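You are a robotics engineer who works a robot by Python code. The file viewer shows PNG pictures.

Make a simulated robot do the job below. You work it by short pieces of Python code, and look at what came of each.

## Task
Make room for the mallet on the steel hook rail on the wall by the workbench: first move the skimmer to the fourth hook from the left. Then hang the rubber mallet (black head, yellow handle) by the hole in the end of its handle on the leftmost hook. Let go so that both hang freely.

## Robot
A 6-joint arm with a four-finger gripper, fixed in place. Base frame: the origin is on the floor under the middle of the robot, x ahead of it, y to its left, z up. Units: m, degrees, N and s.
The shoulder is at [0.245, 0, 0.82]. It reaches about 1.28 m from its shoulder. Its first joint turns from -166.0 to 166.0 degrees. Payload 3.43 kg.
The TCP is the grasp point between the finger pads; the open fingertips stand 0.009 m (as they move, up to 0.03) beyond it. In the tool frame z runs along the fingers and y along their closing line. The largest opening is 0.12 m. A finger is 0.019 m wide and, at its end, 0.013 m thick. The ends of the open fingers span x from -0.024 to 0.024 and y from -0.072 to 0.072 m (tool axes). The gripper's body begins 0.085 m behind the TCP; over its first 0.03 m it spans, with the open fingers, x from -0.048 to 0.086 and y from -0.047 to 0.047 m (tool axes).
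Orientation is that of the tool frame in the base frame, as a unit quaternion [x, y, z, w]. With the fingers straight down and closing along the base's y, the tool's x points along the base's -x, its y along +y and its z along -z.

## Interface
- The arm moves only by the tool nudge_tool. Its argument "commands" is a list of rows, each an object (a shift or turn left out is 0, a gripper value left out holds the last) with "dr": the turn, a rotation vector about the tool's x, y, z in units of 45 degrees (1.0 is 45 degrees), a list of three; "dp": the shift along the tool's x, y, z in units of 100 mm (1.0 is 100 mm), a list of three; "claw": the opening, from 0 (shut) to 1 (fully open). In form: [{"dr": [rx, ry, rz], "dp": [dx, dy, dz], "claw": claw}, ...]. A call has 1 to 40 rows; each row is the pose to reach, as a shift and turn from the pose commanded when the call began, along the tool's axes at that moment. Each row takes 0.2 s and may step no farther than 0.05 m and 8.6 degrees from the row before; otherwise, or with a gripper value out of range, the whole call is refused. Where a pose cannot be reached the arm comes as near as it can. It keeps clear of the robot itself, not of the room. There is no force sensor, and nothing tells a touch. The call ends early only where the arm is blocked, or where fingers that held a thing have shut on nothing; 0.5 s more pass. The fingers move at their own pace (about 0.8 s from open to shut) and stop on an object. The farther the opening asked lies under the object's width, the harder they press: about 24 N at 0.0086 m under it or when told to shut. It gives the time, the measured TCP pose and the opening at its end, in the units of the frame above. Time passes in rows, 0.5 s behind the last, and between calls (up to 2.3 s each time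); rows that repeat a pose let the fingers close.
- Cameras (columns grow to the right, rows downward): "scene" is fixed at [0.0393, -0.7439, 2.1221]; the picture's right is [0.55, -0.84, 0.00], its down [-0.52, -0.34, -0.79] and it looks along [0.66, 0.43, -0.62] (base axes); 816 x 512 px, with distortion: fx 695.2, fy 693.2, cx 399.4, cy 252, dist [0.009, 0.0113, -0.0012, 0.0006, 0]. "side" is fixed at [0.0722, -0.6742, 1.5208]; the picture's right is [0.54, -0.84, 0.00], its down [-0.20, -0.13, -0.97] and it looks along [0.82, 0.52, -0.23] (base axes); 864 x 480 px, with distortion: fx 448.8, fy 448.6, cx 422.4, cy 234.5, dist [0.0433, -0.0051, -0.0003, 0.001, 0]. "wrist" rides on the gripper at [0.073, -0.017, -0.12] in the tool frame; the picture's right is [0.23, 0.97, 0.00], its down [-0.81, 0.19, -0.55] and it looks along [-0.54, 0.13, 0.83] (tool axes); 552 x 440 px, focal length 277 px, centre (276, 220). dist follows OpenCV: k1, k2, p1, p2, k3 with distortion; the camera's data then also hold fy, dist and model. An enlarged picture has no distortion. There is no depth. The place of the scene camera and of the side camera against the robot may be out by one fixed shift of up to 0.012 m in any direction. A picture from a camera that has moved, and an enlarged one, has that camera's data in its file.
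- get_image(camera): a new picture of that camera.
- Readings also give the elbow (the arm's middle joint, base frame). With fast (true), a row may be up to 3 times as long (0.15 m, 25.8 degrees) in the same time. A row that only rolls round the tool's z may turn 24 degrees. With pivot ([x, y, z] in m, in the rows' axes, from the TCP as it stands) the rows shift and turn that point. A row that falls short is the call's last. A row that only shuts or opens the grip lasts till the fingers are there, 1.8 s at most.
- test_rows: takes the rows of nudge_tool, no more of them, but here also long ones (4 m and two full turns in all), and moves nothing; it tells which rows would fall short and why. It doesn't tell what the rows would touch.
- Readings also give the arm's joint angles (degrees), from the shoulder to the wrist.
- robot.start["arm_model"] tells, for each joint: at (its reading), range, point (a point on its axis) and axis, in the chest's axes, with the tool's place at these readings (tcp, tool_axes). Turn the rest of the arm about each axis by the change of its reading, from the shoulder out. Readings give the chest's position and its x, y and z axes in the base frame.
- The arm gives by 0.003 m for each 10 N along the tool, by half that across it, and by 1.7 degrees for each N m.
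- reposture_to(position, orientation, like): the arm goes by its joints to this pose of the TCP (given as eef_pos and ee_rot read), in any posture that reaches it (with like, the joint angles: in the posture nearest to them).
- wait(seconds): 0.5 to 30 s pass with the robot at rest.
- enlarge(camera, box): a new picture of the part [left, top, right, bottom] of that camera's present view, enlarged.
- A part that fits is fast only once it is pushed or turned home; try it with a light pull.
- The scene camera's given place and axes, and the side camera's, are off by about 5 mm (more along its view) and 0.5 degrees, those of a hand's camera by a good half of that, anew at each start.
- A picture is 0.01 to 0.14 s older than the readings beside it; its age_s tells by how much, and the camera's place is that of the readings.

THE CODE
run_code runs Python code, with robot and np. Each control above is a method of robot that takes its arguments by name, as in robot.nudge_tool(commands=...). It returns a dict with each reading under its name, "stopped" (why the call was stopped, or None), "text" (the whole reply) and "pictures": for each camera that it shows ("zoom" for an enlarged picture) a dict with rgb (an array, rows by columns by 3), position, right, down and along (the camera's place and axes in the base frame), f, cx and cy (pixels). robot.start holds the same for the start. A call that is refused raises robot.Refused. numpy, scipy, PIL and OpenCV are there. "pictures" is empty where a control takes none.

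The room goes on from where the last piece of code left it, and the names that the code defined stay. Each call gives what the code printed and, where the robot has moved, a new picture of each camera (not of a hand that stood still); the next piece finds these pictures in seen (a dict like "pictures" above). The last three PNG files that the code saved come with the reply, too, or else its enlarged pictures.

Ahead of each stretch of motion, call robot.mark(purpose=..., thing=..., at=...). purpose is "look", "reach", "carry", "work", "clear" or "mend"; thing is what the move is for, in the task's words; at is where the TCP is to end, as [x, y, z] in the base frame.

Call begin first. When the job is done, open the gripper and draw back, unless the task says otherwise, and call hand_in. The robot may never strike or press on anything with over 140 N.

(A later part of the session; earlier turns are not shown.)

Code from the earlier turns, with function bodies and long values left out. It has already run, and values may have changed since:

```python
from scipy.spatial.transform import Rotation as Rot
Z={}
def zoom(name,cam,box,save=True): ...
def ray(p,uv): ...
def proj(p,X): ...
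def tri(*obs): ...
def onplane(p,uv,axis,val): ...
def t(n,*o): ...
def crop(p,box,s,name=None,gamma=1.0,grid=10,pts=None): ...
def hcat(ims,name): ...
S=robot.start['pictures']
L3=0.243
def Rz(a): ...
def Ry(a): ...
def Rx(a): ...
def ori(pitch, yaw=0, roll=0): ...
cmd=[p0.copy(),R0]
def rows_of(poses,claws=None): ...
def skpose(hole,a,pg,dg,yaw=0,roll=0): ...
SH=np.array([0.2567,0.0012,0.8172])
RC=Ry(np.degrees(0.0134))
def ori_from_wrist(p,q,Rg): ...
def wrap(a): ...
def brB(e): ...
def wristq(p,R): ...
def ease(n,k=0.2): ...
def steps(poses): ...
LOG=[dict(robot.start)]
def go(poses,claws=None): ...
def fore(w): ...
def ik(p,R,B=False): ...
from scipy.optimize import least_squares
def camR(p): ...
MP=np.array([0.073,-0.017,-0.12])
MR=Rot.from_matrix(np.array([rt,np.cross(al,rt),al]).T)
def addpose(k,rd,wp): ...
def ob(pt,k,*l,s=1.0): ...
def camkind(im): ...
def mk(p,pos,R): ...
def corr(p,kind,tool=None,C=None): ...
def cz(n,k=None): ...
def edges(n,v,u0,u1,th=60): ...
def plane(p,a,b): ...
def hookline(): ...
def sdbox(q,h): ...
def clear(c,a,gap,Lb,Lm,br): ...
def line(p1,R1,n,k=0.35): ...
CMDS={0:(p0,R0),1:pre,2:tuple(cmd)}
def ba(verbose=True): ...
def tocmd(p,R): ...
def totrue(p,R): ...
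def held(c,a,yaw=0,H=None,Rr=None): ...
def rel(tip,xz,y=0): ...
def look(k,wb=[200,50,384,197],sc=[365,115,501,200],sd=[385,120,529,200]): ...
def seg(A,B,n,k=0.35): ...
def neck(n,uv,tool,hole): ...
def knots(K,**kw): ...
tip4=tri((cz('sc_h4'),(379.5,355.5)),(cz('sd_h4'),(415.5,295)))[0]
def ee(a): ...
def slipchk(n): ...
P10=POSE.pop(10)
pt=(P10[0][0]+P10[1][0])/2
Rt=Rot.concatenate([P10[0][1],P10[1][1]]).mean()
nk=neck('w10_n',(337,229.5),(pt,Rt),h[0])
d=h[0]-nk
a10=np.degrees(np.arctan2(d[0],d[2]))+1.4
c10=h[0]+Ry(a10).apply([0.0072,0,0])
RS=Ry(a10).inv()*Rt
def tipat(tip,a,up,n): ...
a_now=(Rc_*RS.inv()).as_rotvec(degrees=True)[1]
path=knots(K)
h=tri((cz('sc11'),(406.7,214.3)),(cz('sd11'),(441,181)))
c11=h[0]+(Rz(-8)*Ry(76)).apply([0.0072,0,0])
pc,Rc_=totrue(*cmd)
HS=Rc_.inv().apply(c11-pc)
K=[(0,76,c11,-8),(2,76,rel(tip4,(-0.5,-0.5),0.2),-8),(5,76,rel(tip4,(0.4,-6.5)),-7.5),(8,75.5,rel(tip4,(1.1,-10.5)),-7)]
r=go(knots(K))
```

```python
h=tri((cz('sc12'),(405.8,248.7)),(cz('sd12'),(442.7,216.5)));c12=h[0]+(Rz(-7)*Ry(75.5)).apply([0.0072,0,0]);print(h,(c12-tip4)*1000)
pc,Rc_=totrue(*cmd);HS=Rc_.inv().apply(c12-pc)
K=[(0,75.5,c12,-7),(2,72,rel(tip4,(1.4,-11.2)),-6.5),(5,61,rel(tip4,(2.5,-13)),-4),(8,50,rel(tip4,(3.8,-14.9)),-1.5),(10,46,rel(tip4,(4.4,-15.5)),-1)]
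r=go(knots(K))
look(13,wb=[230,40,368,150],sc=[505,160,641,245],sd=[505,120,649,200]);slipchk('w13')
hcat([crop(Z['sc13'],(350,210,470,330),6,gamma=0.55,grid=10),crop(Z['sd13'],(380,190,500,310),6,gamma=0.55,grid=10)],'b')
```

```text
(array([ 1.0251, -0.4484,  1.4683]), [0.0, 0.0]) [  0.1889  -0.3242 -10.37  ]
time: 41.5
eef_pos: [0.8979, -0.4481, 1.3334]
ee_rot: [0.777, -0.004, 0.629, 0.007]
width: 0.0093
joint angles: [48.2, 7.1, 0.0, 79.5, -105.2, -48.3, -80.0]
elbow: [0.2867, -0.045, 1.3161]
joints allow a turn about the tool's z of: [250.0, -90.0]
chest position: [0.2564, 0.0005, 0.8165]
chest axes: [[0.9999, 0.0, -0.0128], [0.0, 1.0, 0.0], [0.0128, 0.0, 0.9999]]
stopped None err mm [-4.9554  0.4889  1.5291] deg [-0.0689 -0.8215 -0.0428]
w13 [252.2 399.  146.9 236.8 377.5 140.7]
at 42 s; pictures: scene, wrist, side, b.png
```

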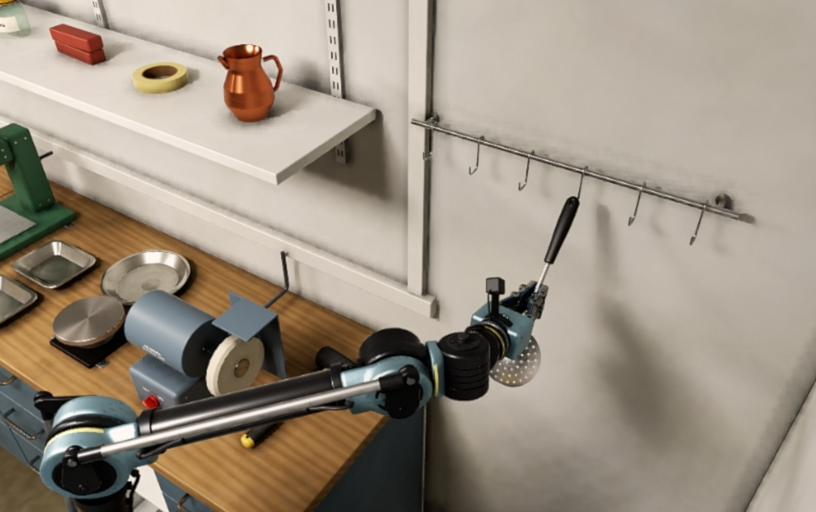

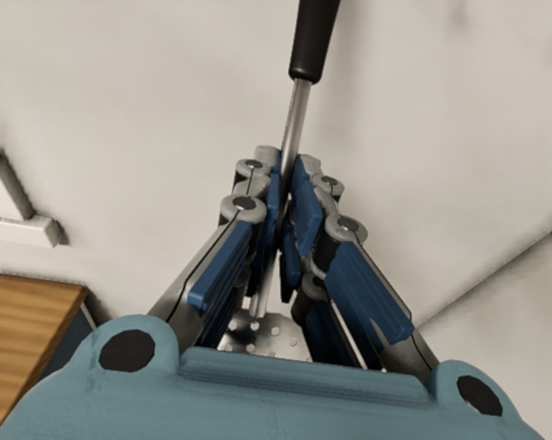

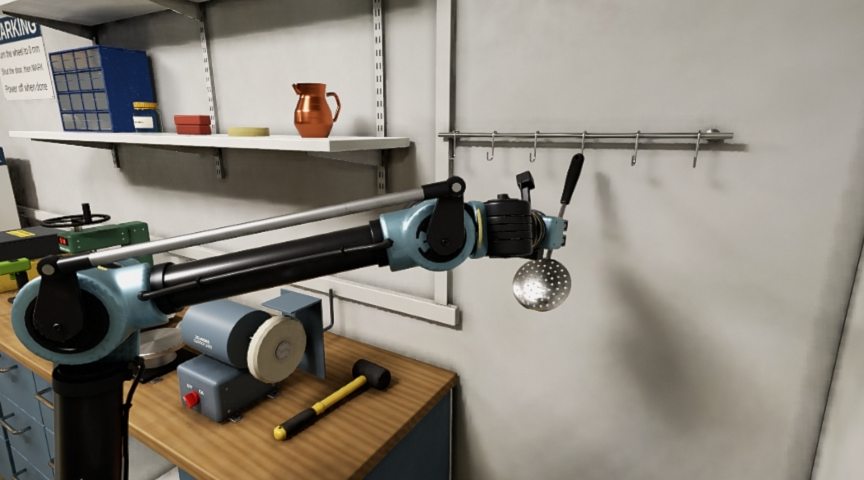

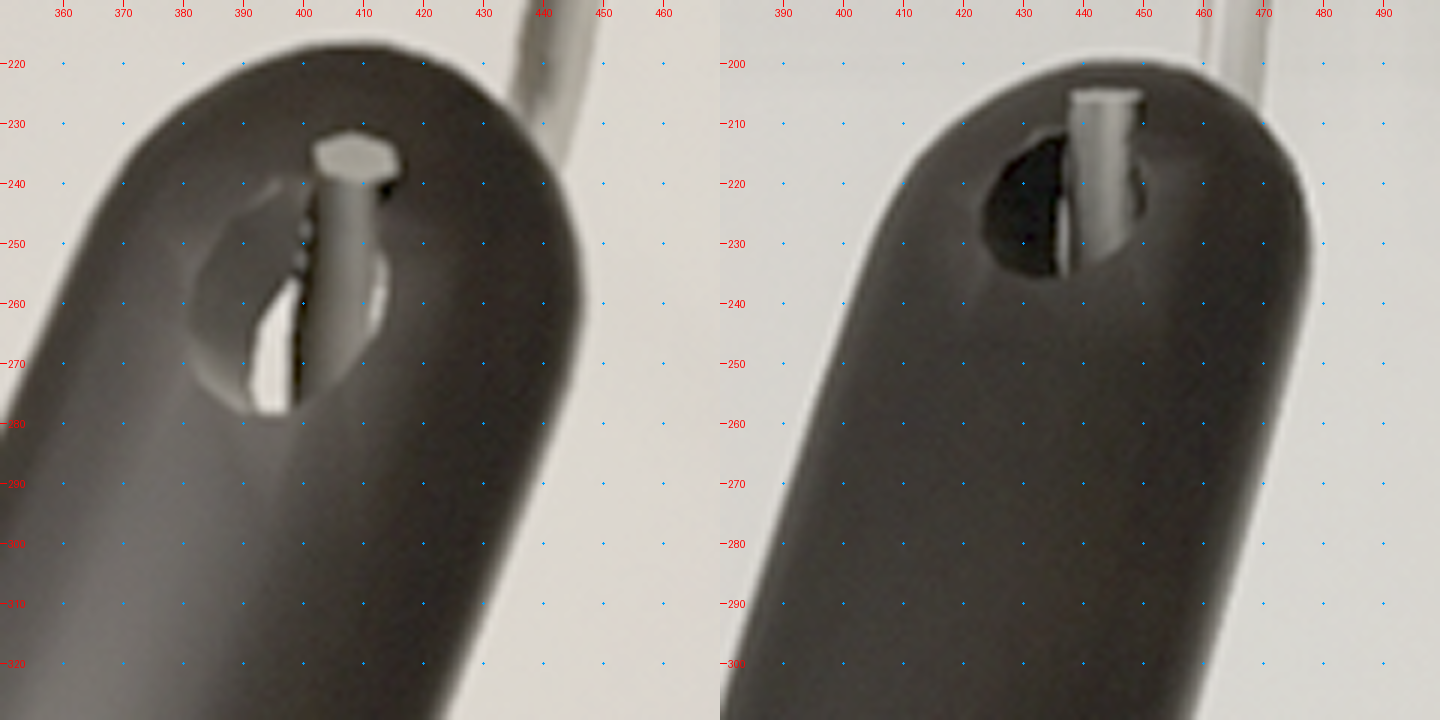

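```python
h=tri((cz('sc13'),(398,260.5)),(cz('sd13'),(437.3,224)));c13=h[0]+(Rz(-1)*Ry(45.4)).apply([0.0072,0,0]);print(h,(c13-tip4)*1000)
look(14,wb=[230,40,368,150],sc=[505,160,641,245],sd=[505,120,649,200]);slipchk('w14')
hcat([crop(Z['sc14'],(350,210,470,330),6,gamma=0.55,grid=10),crop(Z['sd14'],(380,190,500,310),6,gamma=0.55,grid=10)],'b')
def campose(n):
    Rw=camR(Z[n])*MR.inv();return Z[n]['position']-Rw.apply(MP),Rw
for n in('w13','w14'):
    p,R=campose(n);print(n,(p-cmd[0])*1000,(R*cmd[1].inv()).as_rotvec(degrees=True))
print(ik(*totrue(*cmd),B=True),ik(*campose('w14'),B=True))
```

```text
(array([ 1.0217, -0.4478,  1.4659]), [0.1, 0.1]) [  0.0419   0.4973 -10.8767]
w14 [252.2 399.  146.8 236.8 377.5 140.8]
w13 [-6.0069  1.7741  1.7486] [ 0.0288 -0.671  -0.0333]
w14 [-6.0069  1.7741  1.7486] [ 0.0288 -0.671  -0.0333]
[  48.1 -106.6  -48.5  -78.4  828.8] [  48.4 -105.9  -48.7  -79.   825.7]
at 42 s; pictures: b.png
```

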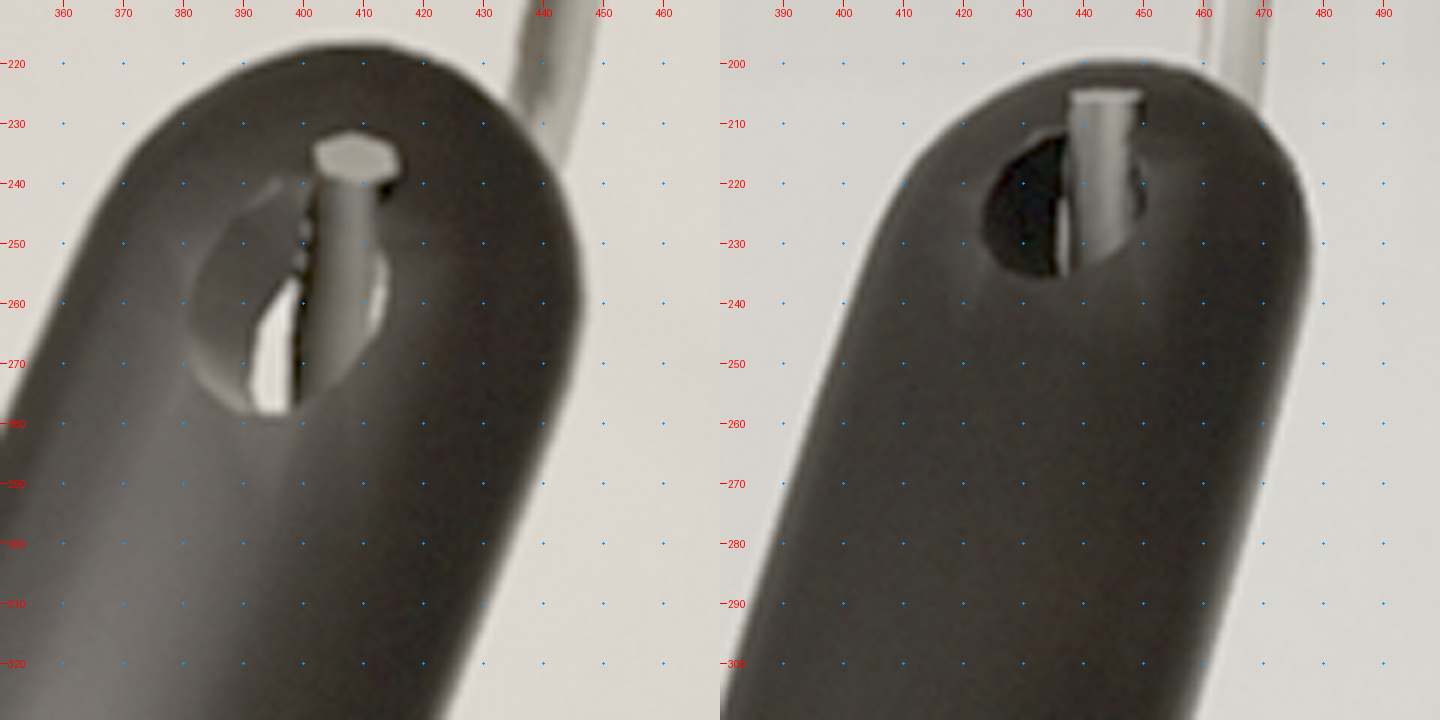

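```python
def bend(tip,a,rho,s,y=0): return rel(tip,(7.2,-12.8),y)+Ry(a).apply([s/1000,0,-rho/1000])
def rs(tip,c,a):
    v=Ry(a).inv().apply(c-rel(tip,(7.2,-12.8)))*1000;return 'rho %.1f s %.1f y %.1f'%(-v[2],v[0],v[1])
K=[(0,46,K[-1][2],-1),(2,50,bend(tip4,50,4.6,-2.5,-0.2),-1),(5,60,bend(tip4,60,5.2,-1.5,-0.2),-1.5),(8,63,bend(tip4,63,5.3,-0.2,-0.2),-2)]
path=knots(K);print(steps(path),ik(*path[-1],B=True))
robot.mark(purpose='mend',thing='skimmer',at=path[-1][0].tolist())
r=go(path)
look(15,wb=[230,40,368,150],sc=[505,160,641,245],sd=[505,120,649,200]);slipchk('w15')
hcat([crop(Z['sc15'],(350,210,470,330),6,gamma=0.55,grid=10),crop(Z['sd15'],(380,190,500,310),6,gamma=0.55,grid=10)],'b')
```

```text
(np.float64(0.0123), np.float64(3.93)) [  48.1 -128.   -53.3  -64.6  904.3]
time: 43.6
eef_pos: [0.8679, -0.4454, 1.3762]
ee_rot: [0.865, -0.012, 0.501, 0.008]
width: 0.0093
joint angles: [48.2, 10.9, 0.0, 63.4, -127.5, -53.1, -65.4]
elbow: [0.3088, -0.0724, 1.3084]
joints allow a turn about the tool's z of: [230.0, -100.0]
chest position: [0.2568, 0.0005, 0.8163]
chest axes: [[0.9999, 0.0, -0.0133], [0.0, 1.0, 0.0001], [0.0133, -0.0001, 0.9999]]
stopped None err mm [-2.6446  0.0062  0.2019] deg [0.1347 0.0002 0.1188]
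w15 [252.6 399.9 147.3 237.2 378.3 141.1]
at 44 s; pictures: scene, wrist, side, b.png
```

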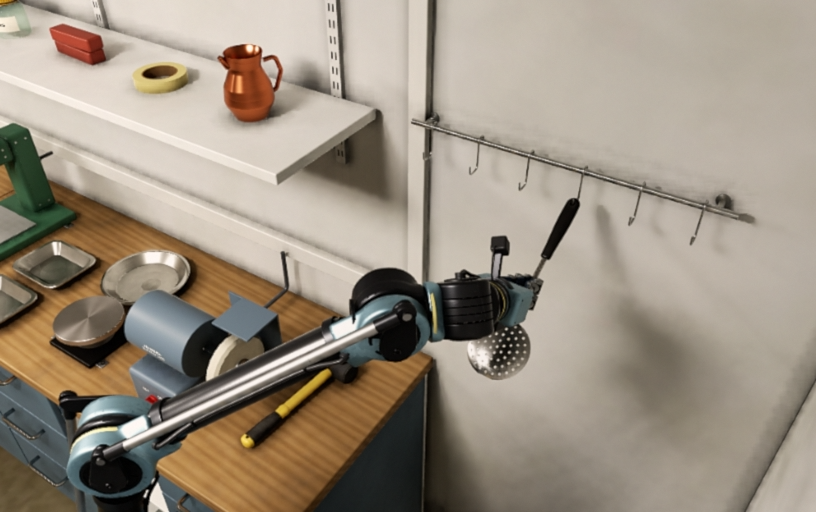

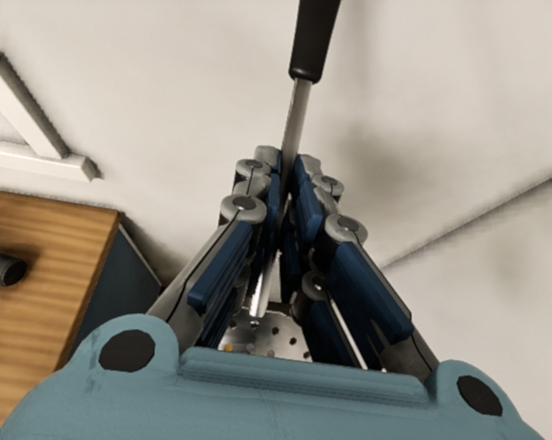

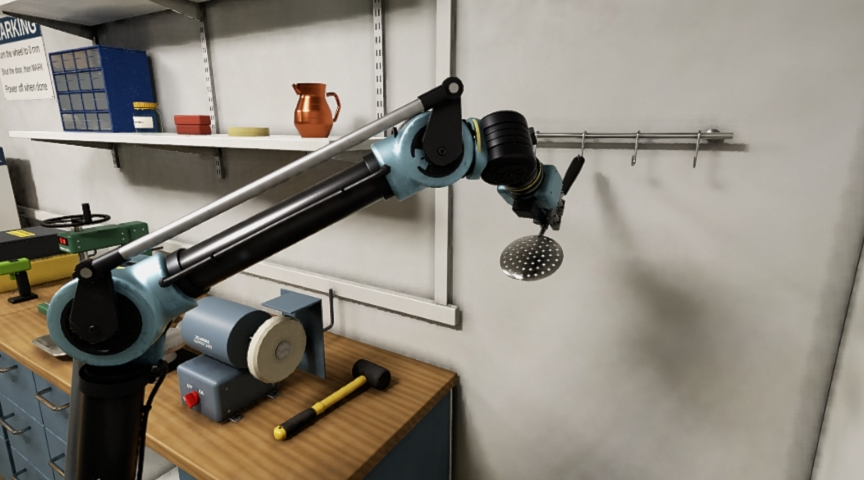

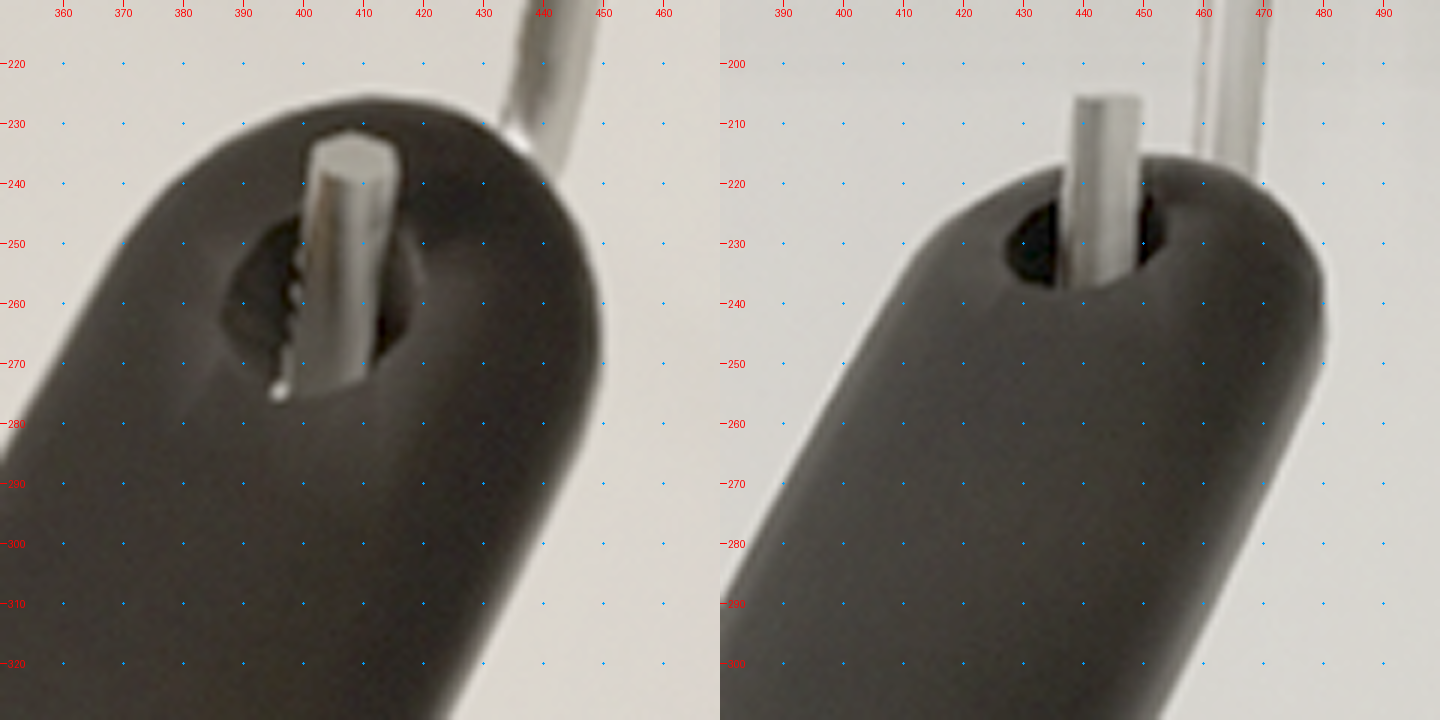

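```python
h=tri((cz('sc15'),(403.2,260.5)),(cz('sd15'),(440.9,229.8)));c15=h[0]+(Rz(-2)*Ry(63)).apply([0.0072,0,0]);print(h,(c15-tip4)*1000,(K[-1][2]-tip4)*1000,rs(tip4,c15,63))
for l in LOG:print(l['time'],l['chest position'],l['chest axes'][2],l['elbow'],l['joint angles'])
```

```text
(array([ 1.0257, -0.4481,  1.4638]), [0.1, 0.1]) [  2.2636   0.1404 -14.327 ] [  2.3869  -0.2    -15.0279] rho 5.1 s -0.9 y 0.1
0.0 [0.2567, 0.0012, 0.8172] [0.0134, 0.0, 0.9999] [0.3705, -0.0301, 1.3025] [13.1, 15.2, 0.0, 86.6, 0.1, 89.3, -13.1]
7.5 [0.2563, 0.0012, 0.8173] [0.0133, 0.0, 0.9999] [0.2469, -0.0021, 1.3162] [16.2, 0.4, 0.0, 102.7, -14.3, -49.0, -158.5]
9.2 [0.2564, 0.0012, 0.8172] [0.0134, 0.0, 0.9999] [0.3284, -0.0218, 1.3097] [13.9, 10.0, 0.0, 100.2, -12.4, -48.5, -161.4]
10.0 [0.2563, 0.0012, 0.8173] [0.0133, 0.0, 0.9999] [0.3272, -0.0216, 1.3105] [14.0, 9.9, 0.0, 100.1, -12.5, -48.4, -161.3]
12.8 [0.2564, 0.0012, 0.8172] [0.0134, 0.0, 0.9999] [0.2222, 0.0056, 1.3186] [17.0, -2.8, 0.0, 81.0, -56.6, -20.0, -121.8]
17.5 [0.2563, 0.0012, 0.8172] [0.0133, 0.0, 0.9999] [0.3078, -0.018, 1.3148] [15.2, 7.8, 0.0, 111.6, -21.8, -36.9, -153.5]
18.2 [0.2563, 0.0012, 0.8172] [0.0133, 0.0, 0.9999] [0.3078, -0.018, 1.3148] [15.2, 7.8, 0.0, 111.7, -21.8, -36.8, -153.6]
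21.2 [0.2563, 0.0012, 0.8172] [0.0133, 0.0, 0.9999] [0.1452, 0.035, 1.3069] [20.4, -12.1, 0.0, 86.1, -93.5, -20.7, -86.6]
28.5 [0.2563, 0.0012, 0.8172] [0.0133, 0.0, 0.9999] [0.3229, -0.0788, 1.3033] [45.7, 13.0, 0.0, 51.6, -136.8, -49.1, -54.7]
30.8 [0.2562, 0.0012, 0.8173] [0.0132, 0.0, 0.9999] [0.3128, -0.0721, 1.3089] [46.0, 11.4, 0.0, 55.8, -135.8, -49.6, -56.1]
33.6 [0.2564, 0.0006, 0.8165] [0.0128, 0.0002, 0.9999] [0.2893, -0.0482, 1.3138] [47.8, 7.7, 0.0, 86.0, -92.4, -47.8, -88.5]
37.2 [0.2569, 0.0004, 0.8163] [0.0135, -0.0001, 0.9999] [0.3632, -0.1157, 1.2882] [44.5, 19.3, 0.0, 44.3, -146.2, -53.5, -48.2]
39.1 [0.2569, 0.0005, 0.8163] [0.0134, -0.0001, 0.9999] [0.3483, -0.1046, 1.2931] [44.9, 17.4, 0.0, 48.0, -145.3, -53.8, -49.9]
41.5 [0.2564, 0.0005, 0.8165] [0.0128, 0.0, 0.9999] [0.2867, -0.045, 1.3161] [48.2, 7.1, 0.0, 79.5, -105.2, -48.3, -80.0]
43.6 [0.2568, 0.0005, 0.8163] [0.0133, -0.0001, 0.9999] [0.3088, -0.0724, 1.3084] [48.2, 10.9, 0.0, 63.4, -127.5, -53.1, -65.4]
at 44 s; pictures: none, as the robot has not moved
```

```python
robot.mark(purpose='carry',thing='skimmer',at=[1.024,-0.448,1.268])
path=[held(bend(tip4,63-23*s,5.2,-0.2+1.8*min(1,s*2.5),-0.3),63-23*s,-2+2*s) for s in ease(14,0.25)]
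print(steps(path))
r=go(path)
look(16,wb=[230,40,368,150],sc=[505,160,641,245],sd=[505,120,649,200]);slipchk('w16')
hcat([crop(Z['sc16'],(350,210,470,330),6,gamma=0.55,grid=10),crop(Z['sd16'],(380,190,500,310),6,gamma=0.55,grid=10)],'b')
```

```text
(np.float64(0.0075), np.float64(2.18))
time: 46.5
eef_pos: [0.9138, -0.4517, 1.3176]
ee_rot: [0.747, 0.003, 0.665, 0.0]
width: 0.0093
joint angles: [47.8, 8.1, 0.0, 84.5, -98.0, -48.1, -84.9]
elbow: [0.2938, -0.0507, 1.312]
joints allow a turn about the tool's z of: [250.0, -80.0]
chest position: [0.2569, 0.0004, 0.8163]
chest axes: [[0.9999, 0.0, -0.0134], [0.0, 1.0, 0.0001], [0.0134, -0.0001, 0.9999]]
stopped None err mm [-3.3545 -0.5231  1.0435] deg [ 0.0587 -0.1917  0.0904]
w16 [252.5 399.7 147.1 237.1 378.1 141. ]
at 47 s; pictures: scene, wrist, side, b.png
```

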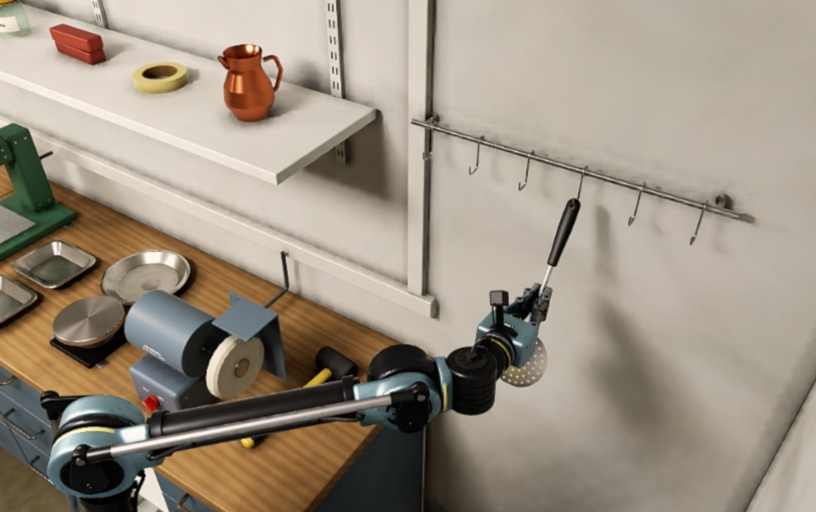

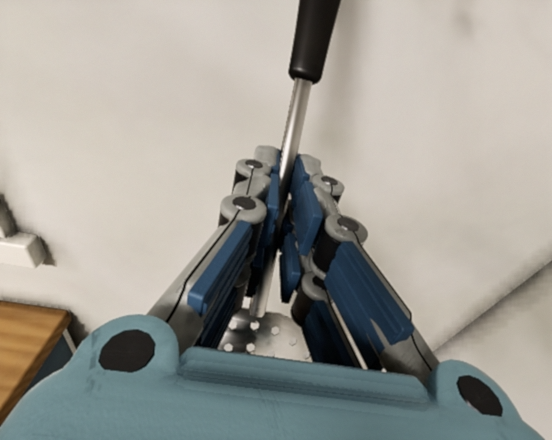

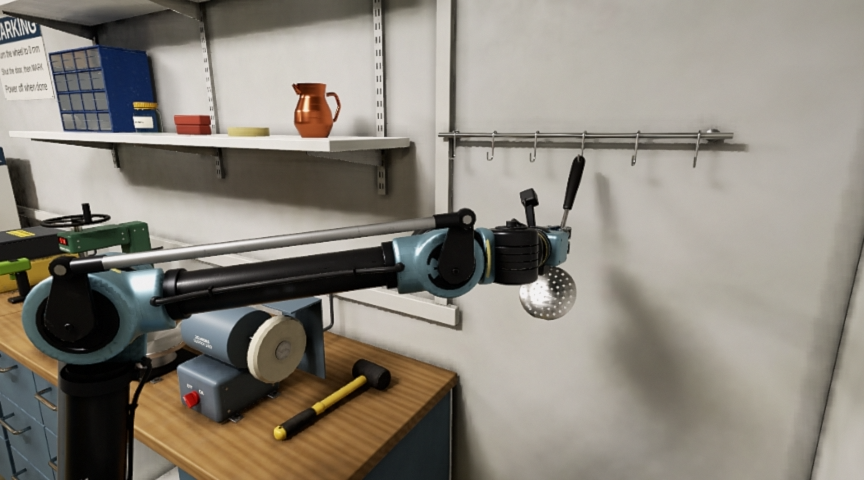

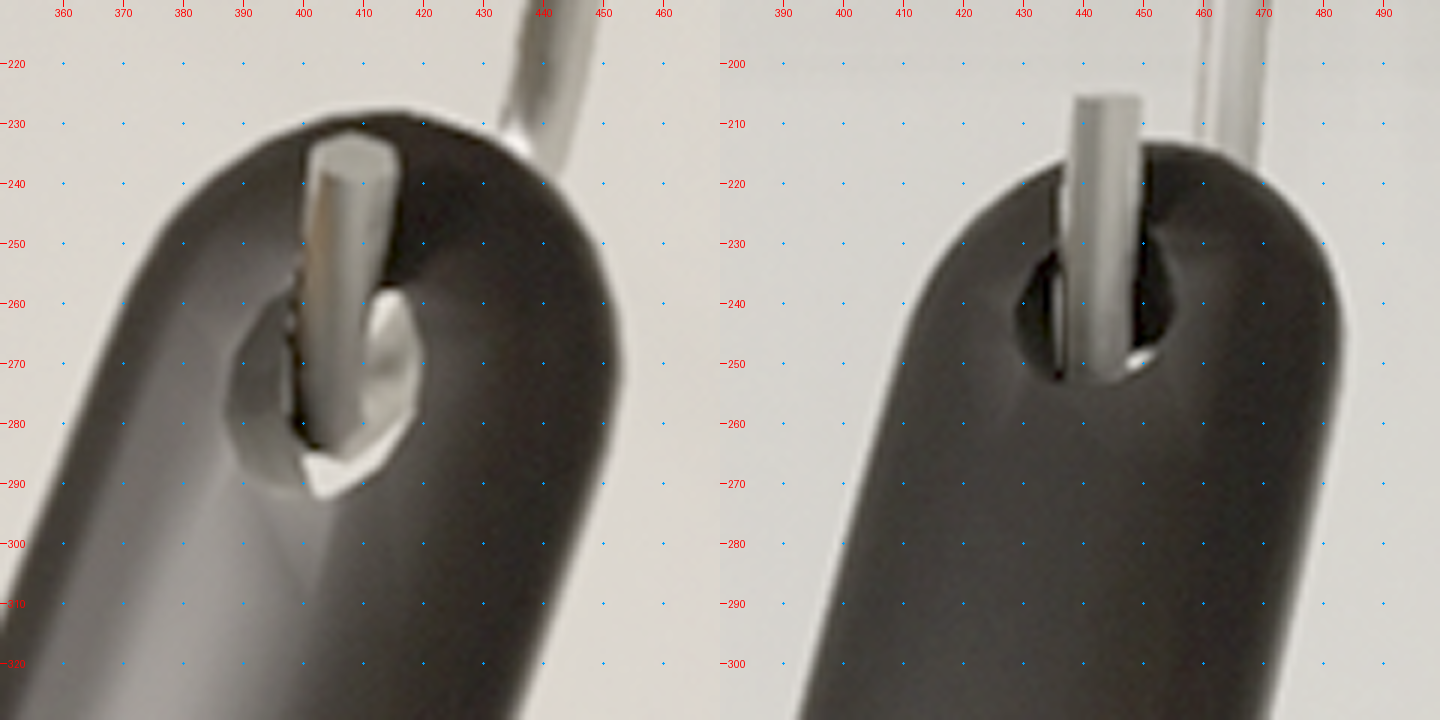

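```python
h=tri((cz('sc16'),(403.7,274.8)),(cz('sd16'),(442.3,240.7)));c16=h[0]+Ry(40).apply([0.0072,0,0]);print(h,(c16-tip4)*1000,rs(tip4,c16,40))
K=[(0,40,bend(tip4,40,5.2,1.6,-0.3),0),(2,37,bend(tip4,37,5.2,1.9,-0.3),0),(5,28,bend(tip4,28,5.1,3.3,-0.3),0),(9,14,rel(tip4,(11.8,-19.3),-0.2),0),(12,4.5,rel(tip4,(14.5,-20.0),-0.2),0),(14,2.3,rel(tip4,(15.3,-21.2),-0.2),0)]
r=go(knots(K))
look(17,wb=[230,40,368,150],sc=[505,160,641,245],sd=[505,120,649,200]);slipchk('w17');zoom('w17_n','wrist',[170,270,308,380],False)
hcat([crop(Z['sc17'],(350,210,470,330),6,gamma=0.55,grid=10),crop(Z['sd17'],(380,190,500,310),6,gamma=0.55,grid=10),crop(Z['w17_n'],(240,140,440,340),2,grid=20)],'b')
```

```text
(array([ 1.0241, -0.4493,  1.4602]), [0.2, 0.2]) [  2.9001  -0.9883 -16.0704] rho 5.3 s -1.2 y -1.0
time: 49.8
eef_pos: [1.0333, -0.4515, 1.2713]
ee_rot: [0.495, 0.0, 0.869, 0.002]
width: 0.0093
joint angles: [38.7, 23.2, 0.0, 105.7, -45.5, -48.1, -123.3]
elbow: [0.3961, -0.1205, 1.2798]
joints allow a turn about the tool's z of: [290.0, -50.0]
chest position: [0.2569, 0.0005, 0.8163]
chest axes: [[0.9999, 0.0, -0.0134], [0.0, 1.0, 0.0001], [0.0134, -0.0001, 0.9999]]
stopped None err mm [-1.9221 -0.4748  1.4123] deg [ 0.1971  0.1937 -0.2329]
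w17 [252.5 399.6 147.  237.  377.9 140.8]
at 50 s; pictures: scene, wrist, side, b.png
```

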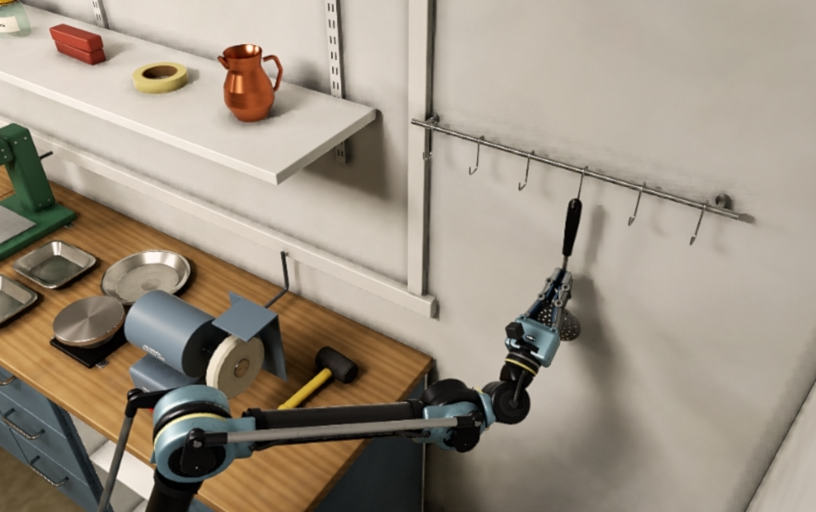

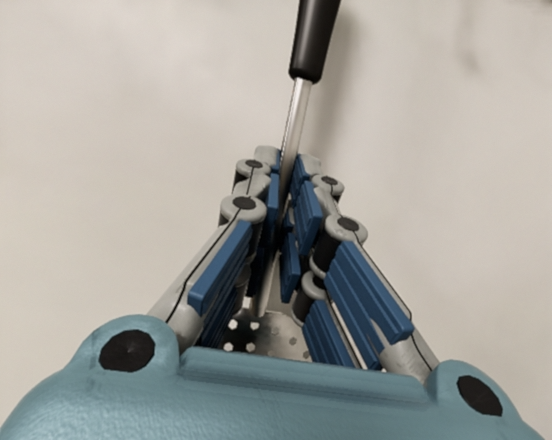

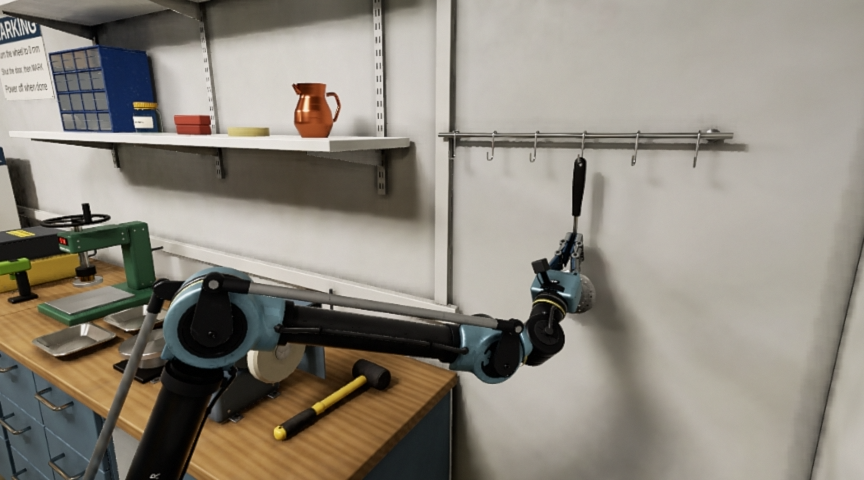

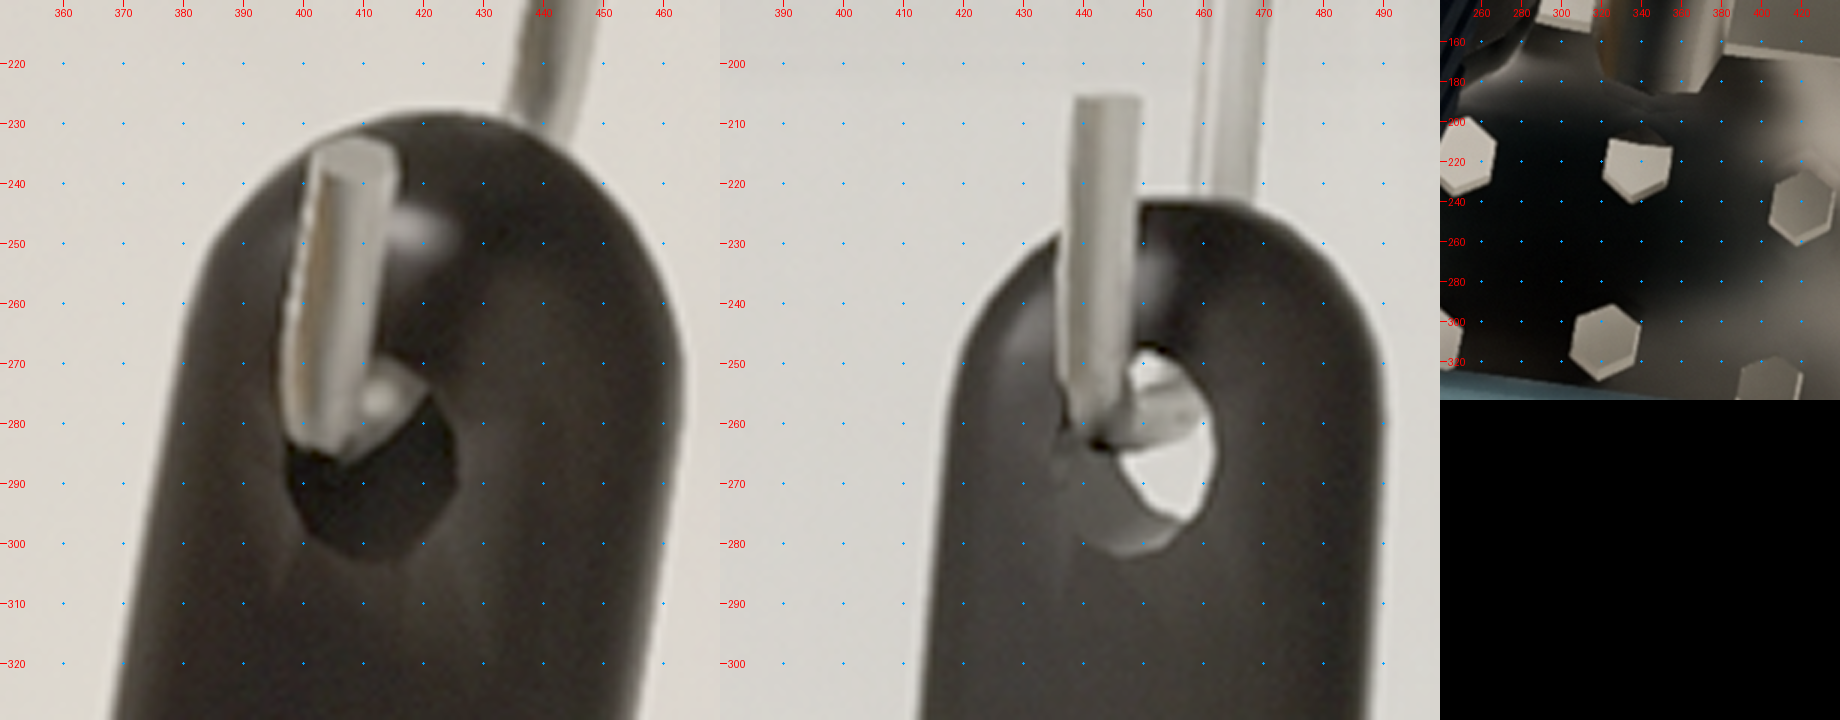

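```python
h=tri((cz('sc17'),(412,286)),(cz('sd17'),(449.5,265)));nk=neck('w17_n',(338.5,222),totrue(*cmd),h[0]);d=h[0]-nk
print((h[0]-tip4)*1000,np.degrees(np.arctan2(d[0],d[2]))+1.4,d)
ob('m_face',11,('w11_m',(144,90.5)),s=1.5);ob('corner',11,('w11_c',(304,207)),s=2.5)
PP,W=ba(False);print(W['m_face'],W['corner'],W['tip1'])
hcat([crop(Z['sc_gd'],(150,60,700,510),1.7,grid=50),crop(Z['sd_gd2'],(160,20,600,460),1.8,grid=50)],'a')
crop(Z['sc_gd2'],(150,0,750,450),1.5,'b',grid=50)
def yellow(n):
    a=Z[n]['rgb'].astype(float);return (a[...,1]>0.72*a[...,0])&(a[...,2]<0.52*a[...,1])&(a[...,0]>70)
hcat([crop(Z['sc_ml'],(290,120,560,370),3,gamma=0.7,grid=20),crop(Z['sd_ml'],(290,100,620,340),3,gamma=0.7,grid=20)],'c')
```

```text
[  6.1102  -1.6543 -20.1697] 0.3450549012086812 [-0.0044  0.0002  0.2383]
[ 0.9149 -0.0256  0.8794] [ 1.0926 -0.1471  0.851 ] [ 1.0261 -0.1495  1.4722]
at 50 s; pictures: a.png, b.png, c.png
```

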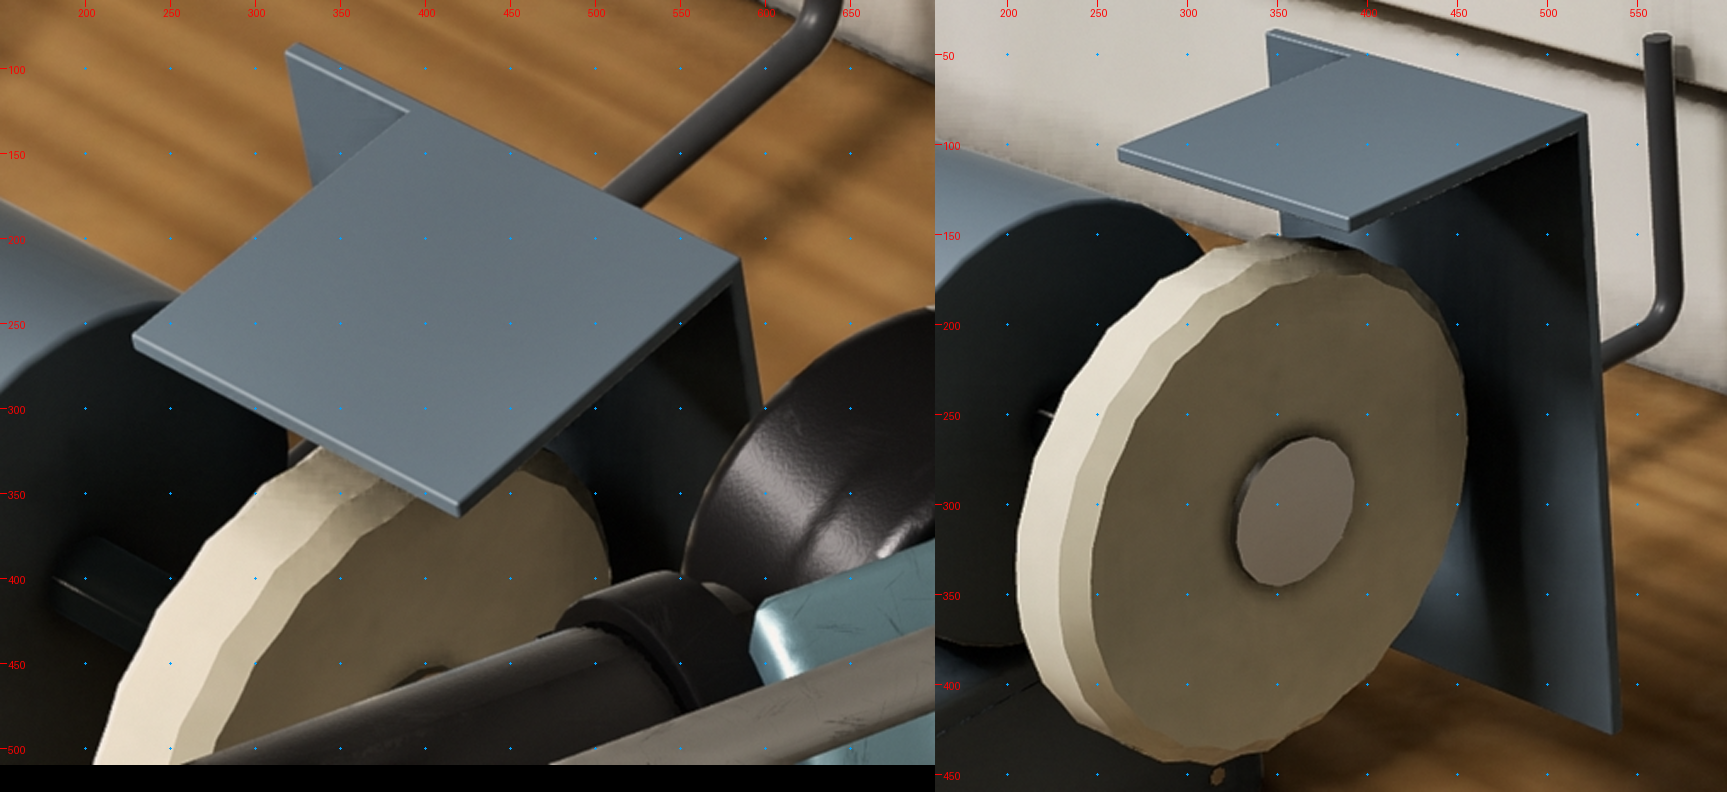

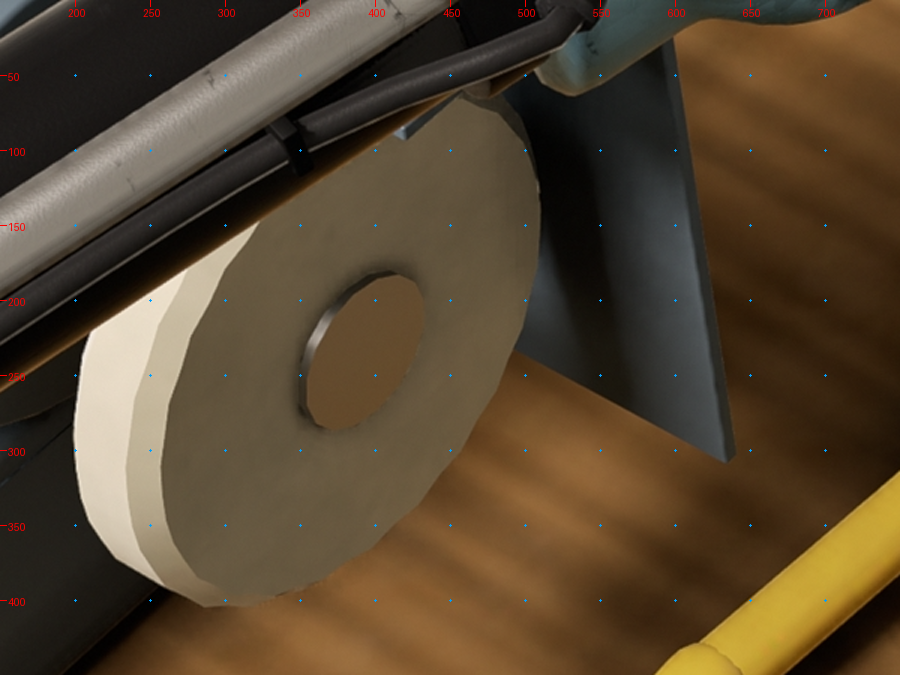

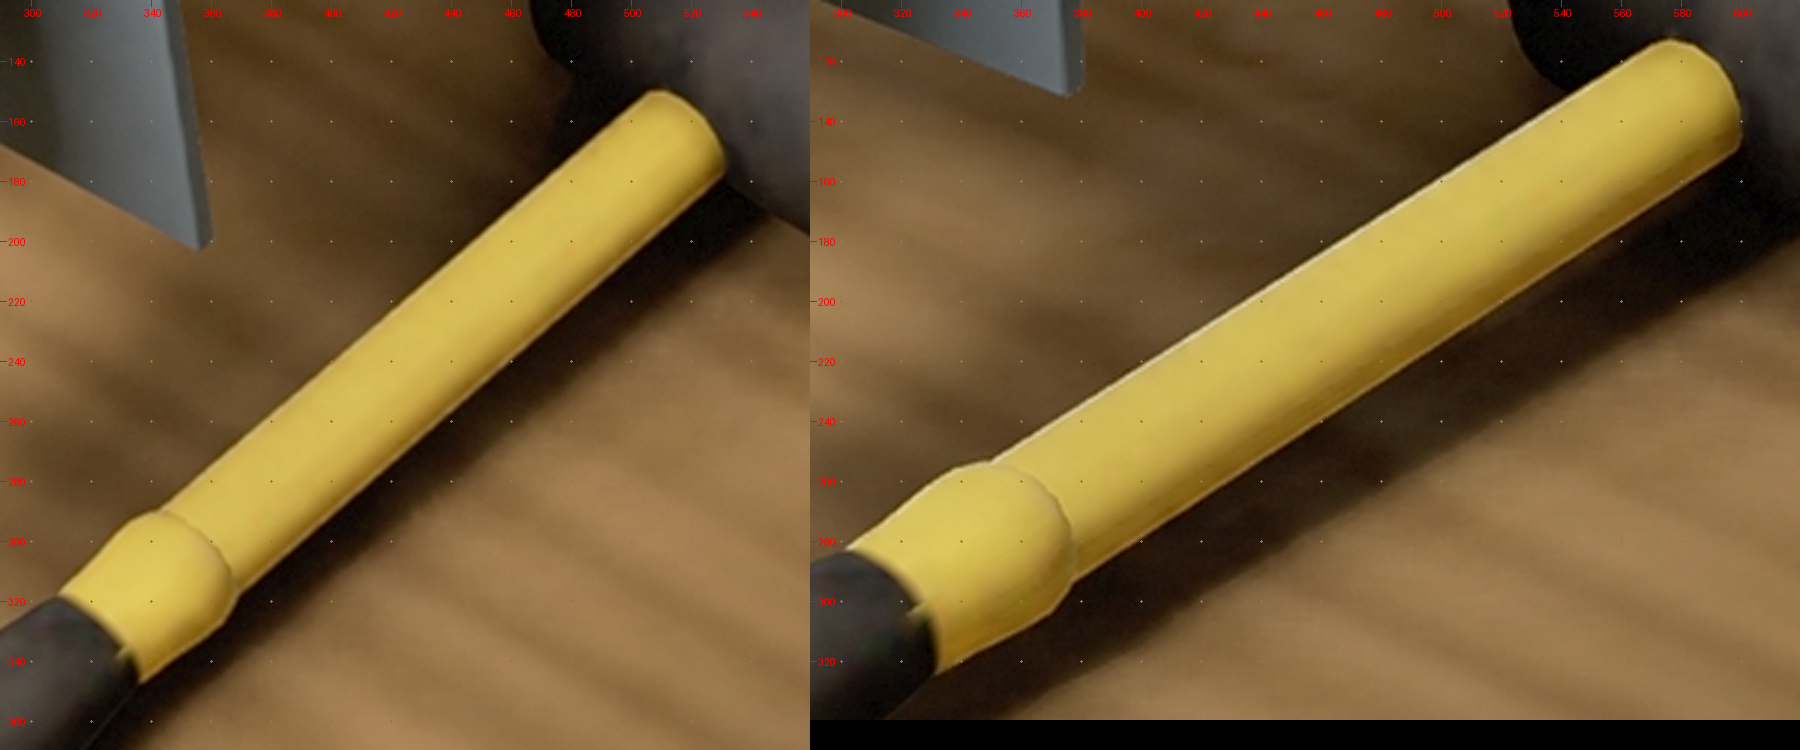

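```python
for n,a,b in(('g_top_back',('sc_gd',(585,212)),('sd_gd2',(521,84))),('g_top_front',('sc_gd',(419,356)),('sd_gd2',(390,142))),('g_bot',('sc_gd2',(639,303)),('sd_gd2',(541,425))),('hub',('sc_gd2',(393,234)),('sd_gd2',(359,304))),('cable',('sd_gd2',(565,197)),('sc_gd',(627,88)))):
    print(n,tri((cz(a[0]),a[1]),(cz(b[0]),b[1])))
print('shelf',tri((corr(S['scene'],'scene'),(277,176)),(corr(S['side'],'side'),(329,140))))
MH=tri((cz('sc_me'),(344.5,280.8)),(cz('sd_me'),(391.5,254.5)));print('hole',MH)
def midplane(p,e1,e2):
    a=plane(p,*e1);b=plane(p,*e2);n=a[0]+b[0];n/=np.linalg.norm(n);return n,n@p['position'],a,b
pl=[midplane(cz('sc_ml'),((348,287),(503,152)),((370,316),(530,179))),midplane(cz('sd_ml'),((352,253),(570,115)),((379,293),(598,150))),midplane(cz('w11_m',11),((4,268),(57.5,111)),((38,268),(90,118)))]
AX={}
for x in(0.76,0.85,0.885):
    A=np.array([q[0][1:] for q in pl]);b=np.array([q[1]-q[0][0]*x for q in pl]);s=np.linalg.lstsq(A,b,rcond=None)[0];X=np.array([x,*s]);AX[x]=X
    print(X,(A@s-b)*1000,[round(1000*abs((q[2][0]@X-q[2][1])-(q[3][0]@X-q[3][1])),1) for q in pl])
q=midplane(cz('w0_m',0),((292,149),(335,80)),((371,186),(442,80)));X=AX[0.85];print(q[0],(q[0]@X-q[1])*1000,1000*abs((q[2][0]@X-q[2][1])-(q[3][0]@X-q[3][1])))
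D_=[]
for l in LOG:
    w=RC.inv().apply(np.array(l['eef_pos'])-Rot.from_quat(l['ee_rot']).apply([0,0,L3])-SH);e=RC.inv().apply(np.array(l['elbow'])-SH)
    u=w[:2]/np.linalg.norm(w[:2]);D_.append([w[:2]@u-e[:2]@u,w[2]-e[2],np.radians(l['joint angles'][3])])
D_=np.array(D_)
so=least_squares(lambda x:np.r_[x[0]+x[2]*np.sin(D_[:,2])-D_[:,0],x[1]+x[2]*np.cos(D_[:,2])-D_[:,1]],[0.1,0,0.45]);print(so.x,np.abs(so.fun).max())
zoom('sc_arm','scene',[390,330,630,480],False);zoom('sd_arm','side',[410,270,650,403],False)
crop(Z['sc_arm'],(0,0,816,510),1.3,'a',grid=50,gamma=0.7);crop(Z['sd_arm'],(0,0,864,480),1.3,'b',grid=50,gamma=0.7)
```

```text
g_top_back (array([0.7911, 0.0605, 1.1306]), [0.2, 0.2])
g_top_front (array([0.6977, 0.0602, 1.1307]), [0.1, 0.1])
g_bot (array([0.7897, 0.0593, 0.9235]), [0.3, 0.3])
hub (array([0.6963, 0.0916, 1.0323]), [0.2, 0.2])
cable (array([1.0341, 0.2741, 0.915 ]), [1.8, 1.8])
shelf (array([ 0.776 , -0.0048,  1.501 ]), [1.0, 1.0])
hole (array([0.6452, 0.0577, 0.8792]), [0.0, 0.0])
[0.76   0.0453 0.8697] [-0.6763  0.0631  0.6158] [np.float64(21.3), np.float64(21.2), np.float64(21.4)]
[0.85   0.0334 0.8751] [-0.5914  0.0552  0.5384] [np.float64(22.7), np.float64(21.3), np.float64(22.5)]
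[0.885  0.0288 0.8771] [-0.5584  0.0521  0.5084] [np.float64(23.3), np.float64(21.3), np.float64(22.9)]
[0.0721 0.8375 0.5417] 1.259659831265414 23.02135771617786
[ 0.1125 -0.0048  0.4448] 0.006428479428220113
at 50 s; pictures: a.png, b.png
```

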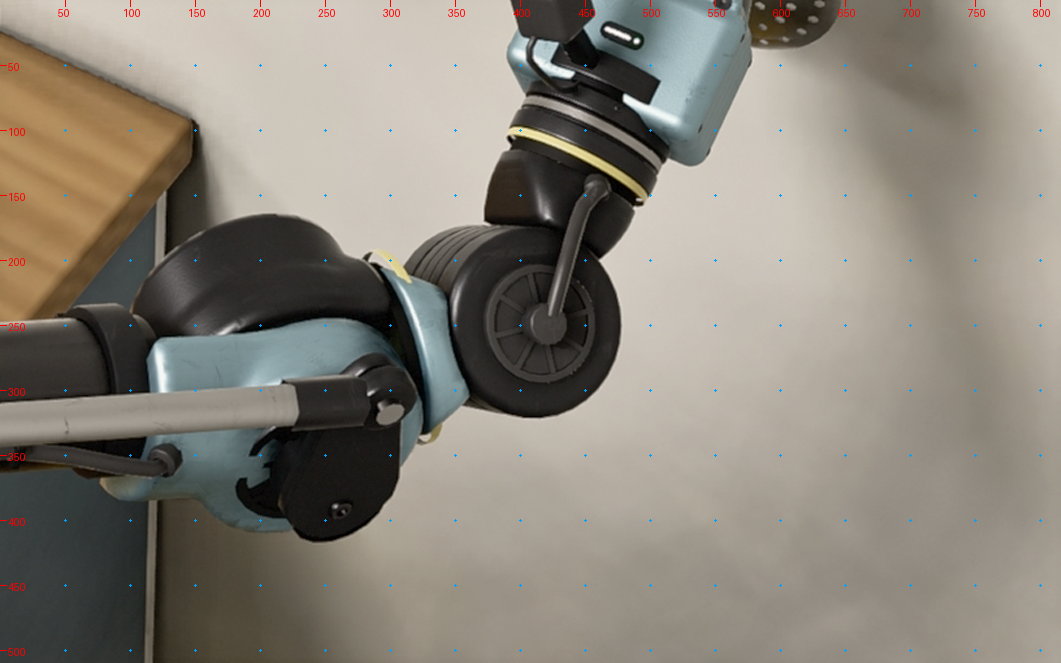

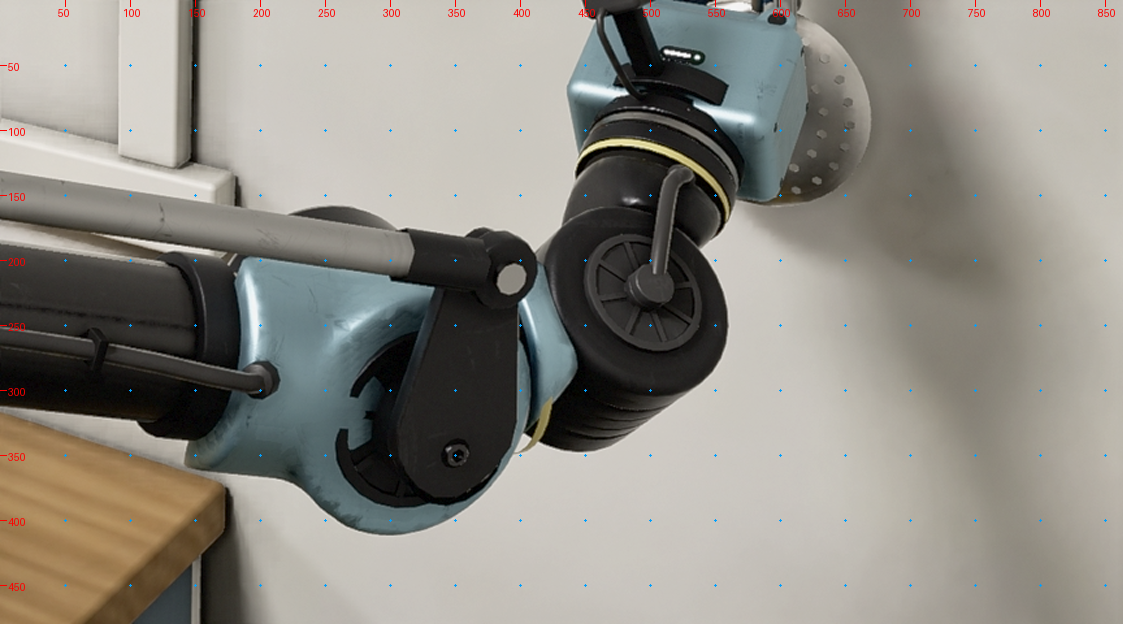

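```python
pt,Rt=totrue(*cmd);w=pt-Rt.apply([0,0,L3]);u=(w-SH)*[1,1,0];u/=np.linalg.norm(u);v=np.cross([0,0,1],u)
X=tri((cz('sc_arm'),(262,391)),(cz('sd_arm'),(351,349)))[0];print('cap',(X-w)@u,(X-w)@v,(X-w)[2])
X2=tri((cz('sc_arm'),(421,250)),(cz('sd_arm'),(500,220)))[0];print('wrist cap',np.linalg.norm(X2-w))
F=X-v*((X-w)@v);th=np.radians(np.arange(0,360,6))
ims=[]
for n in('sc_arm','sd_arm'):
    pts=[proj(cz(n),F+v*o+rr*(np.cos(q)*u+np.sin(q)*np.array([0,0,1]))) for o,rr in((0.05,0.055),(-0.04,0.055)) for q in th]
    ims.append(crop(Z[n],(80,130,460,450),2,grid=0,gamma=0.7,pts=pts))
hcat(ims,'a')
```

```text
cap -0.10209939329840731 -0.06655439677739713 0.0034853668860364007
wrist cap 0.0482320916905861
at 50 s; pictures: a.png
```

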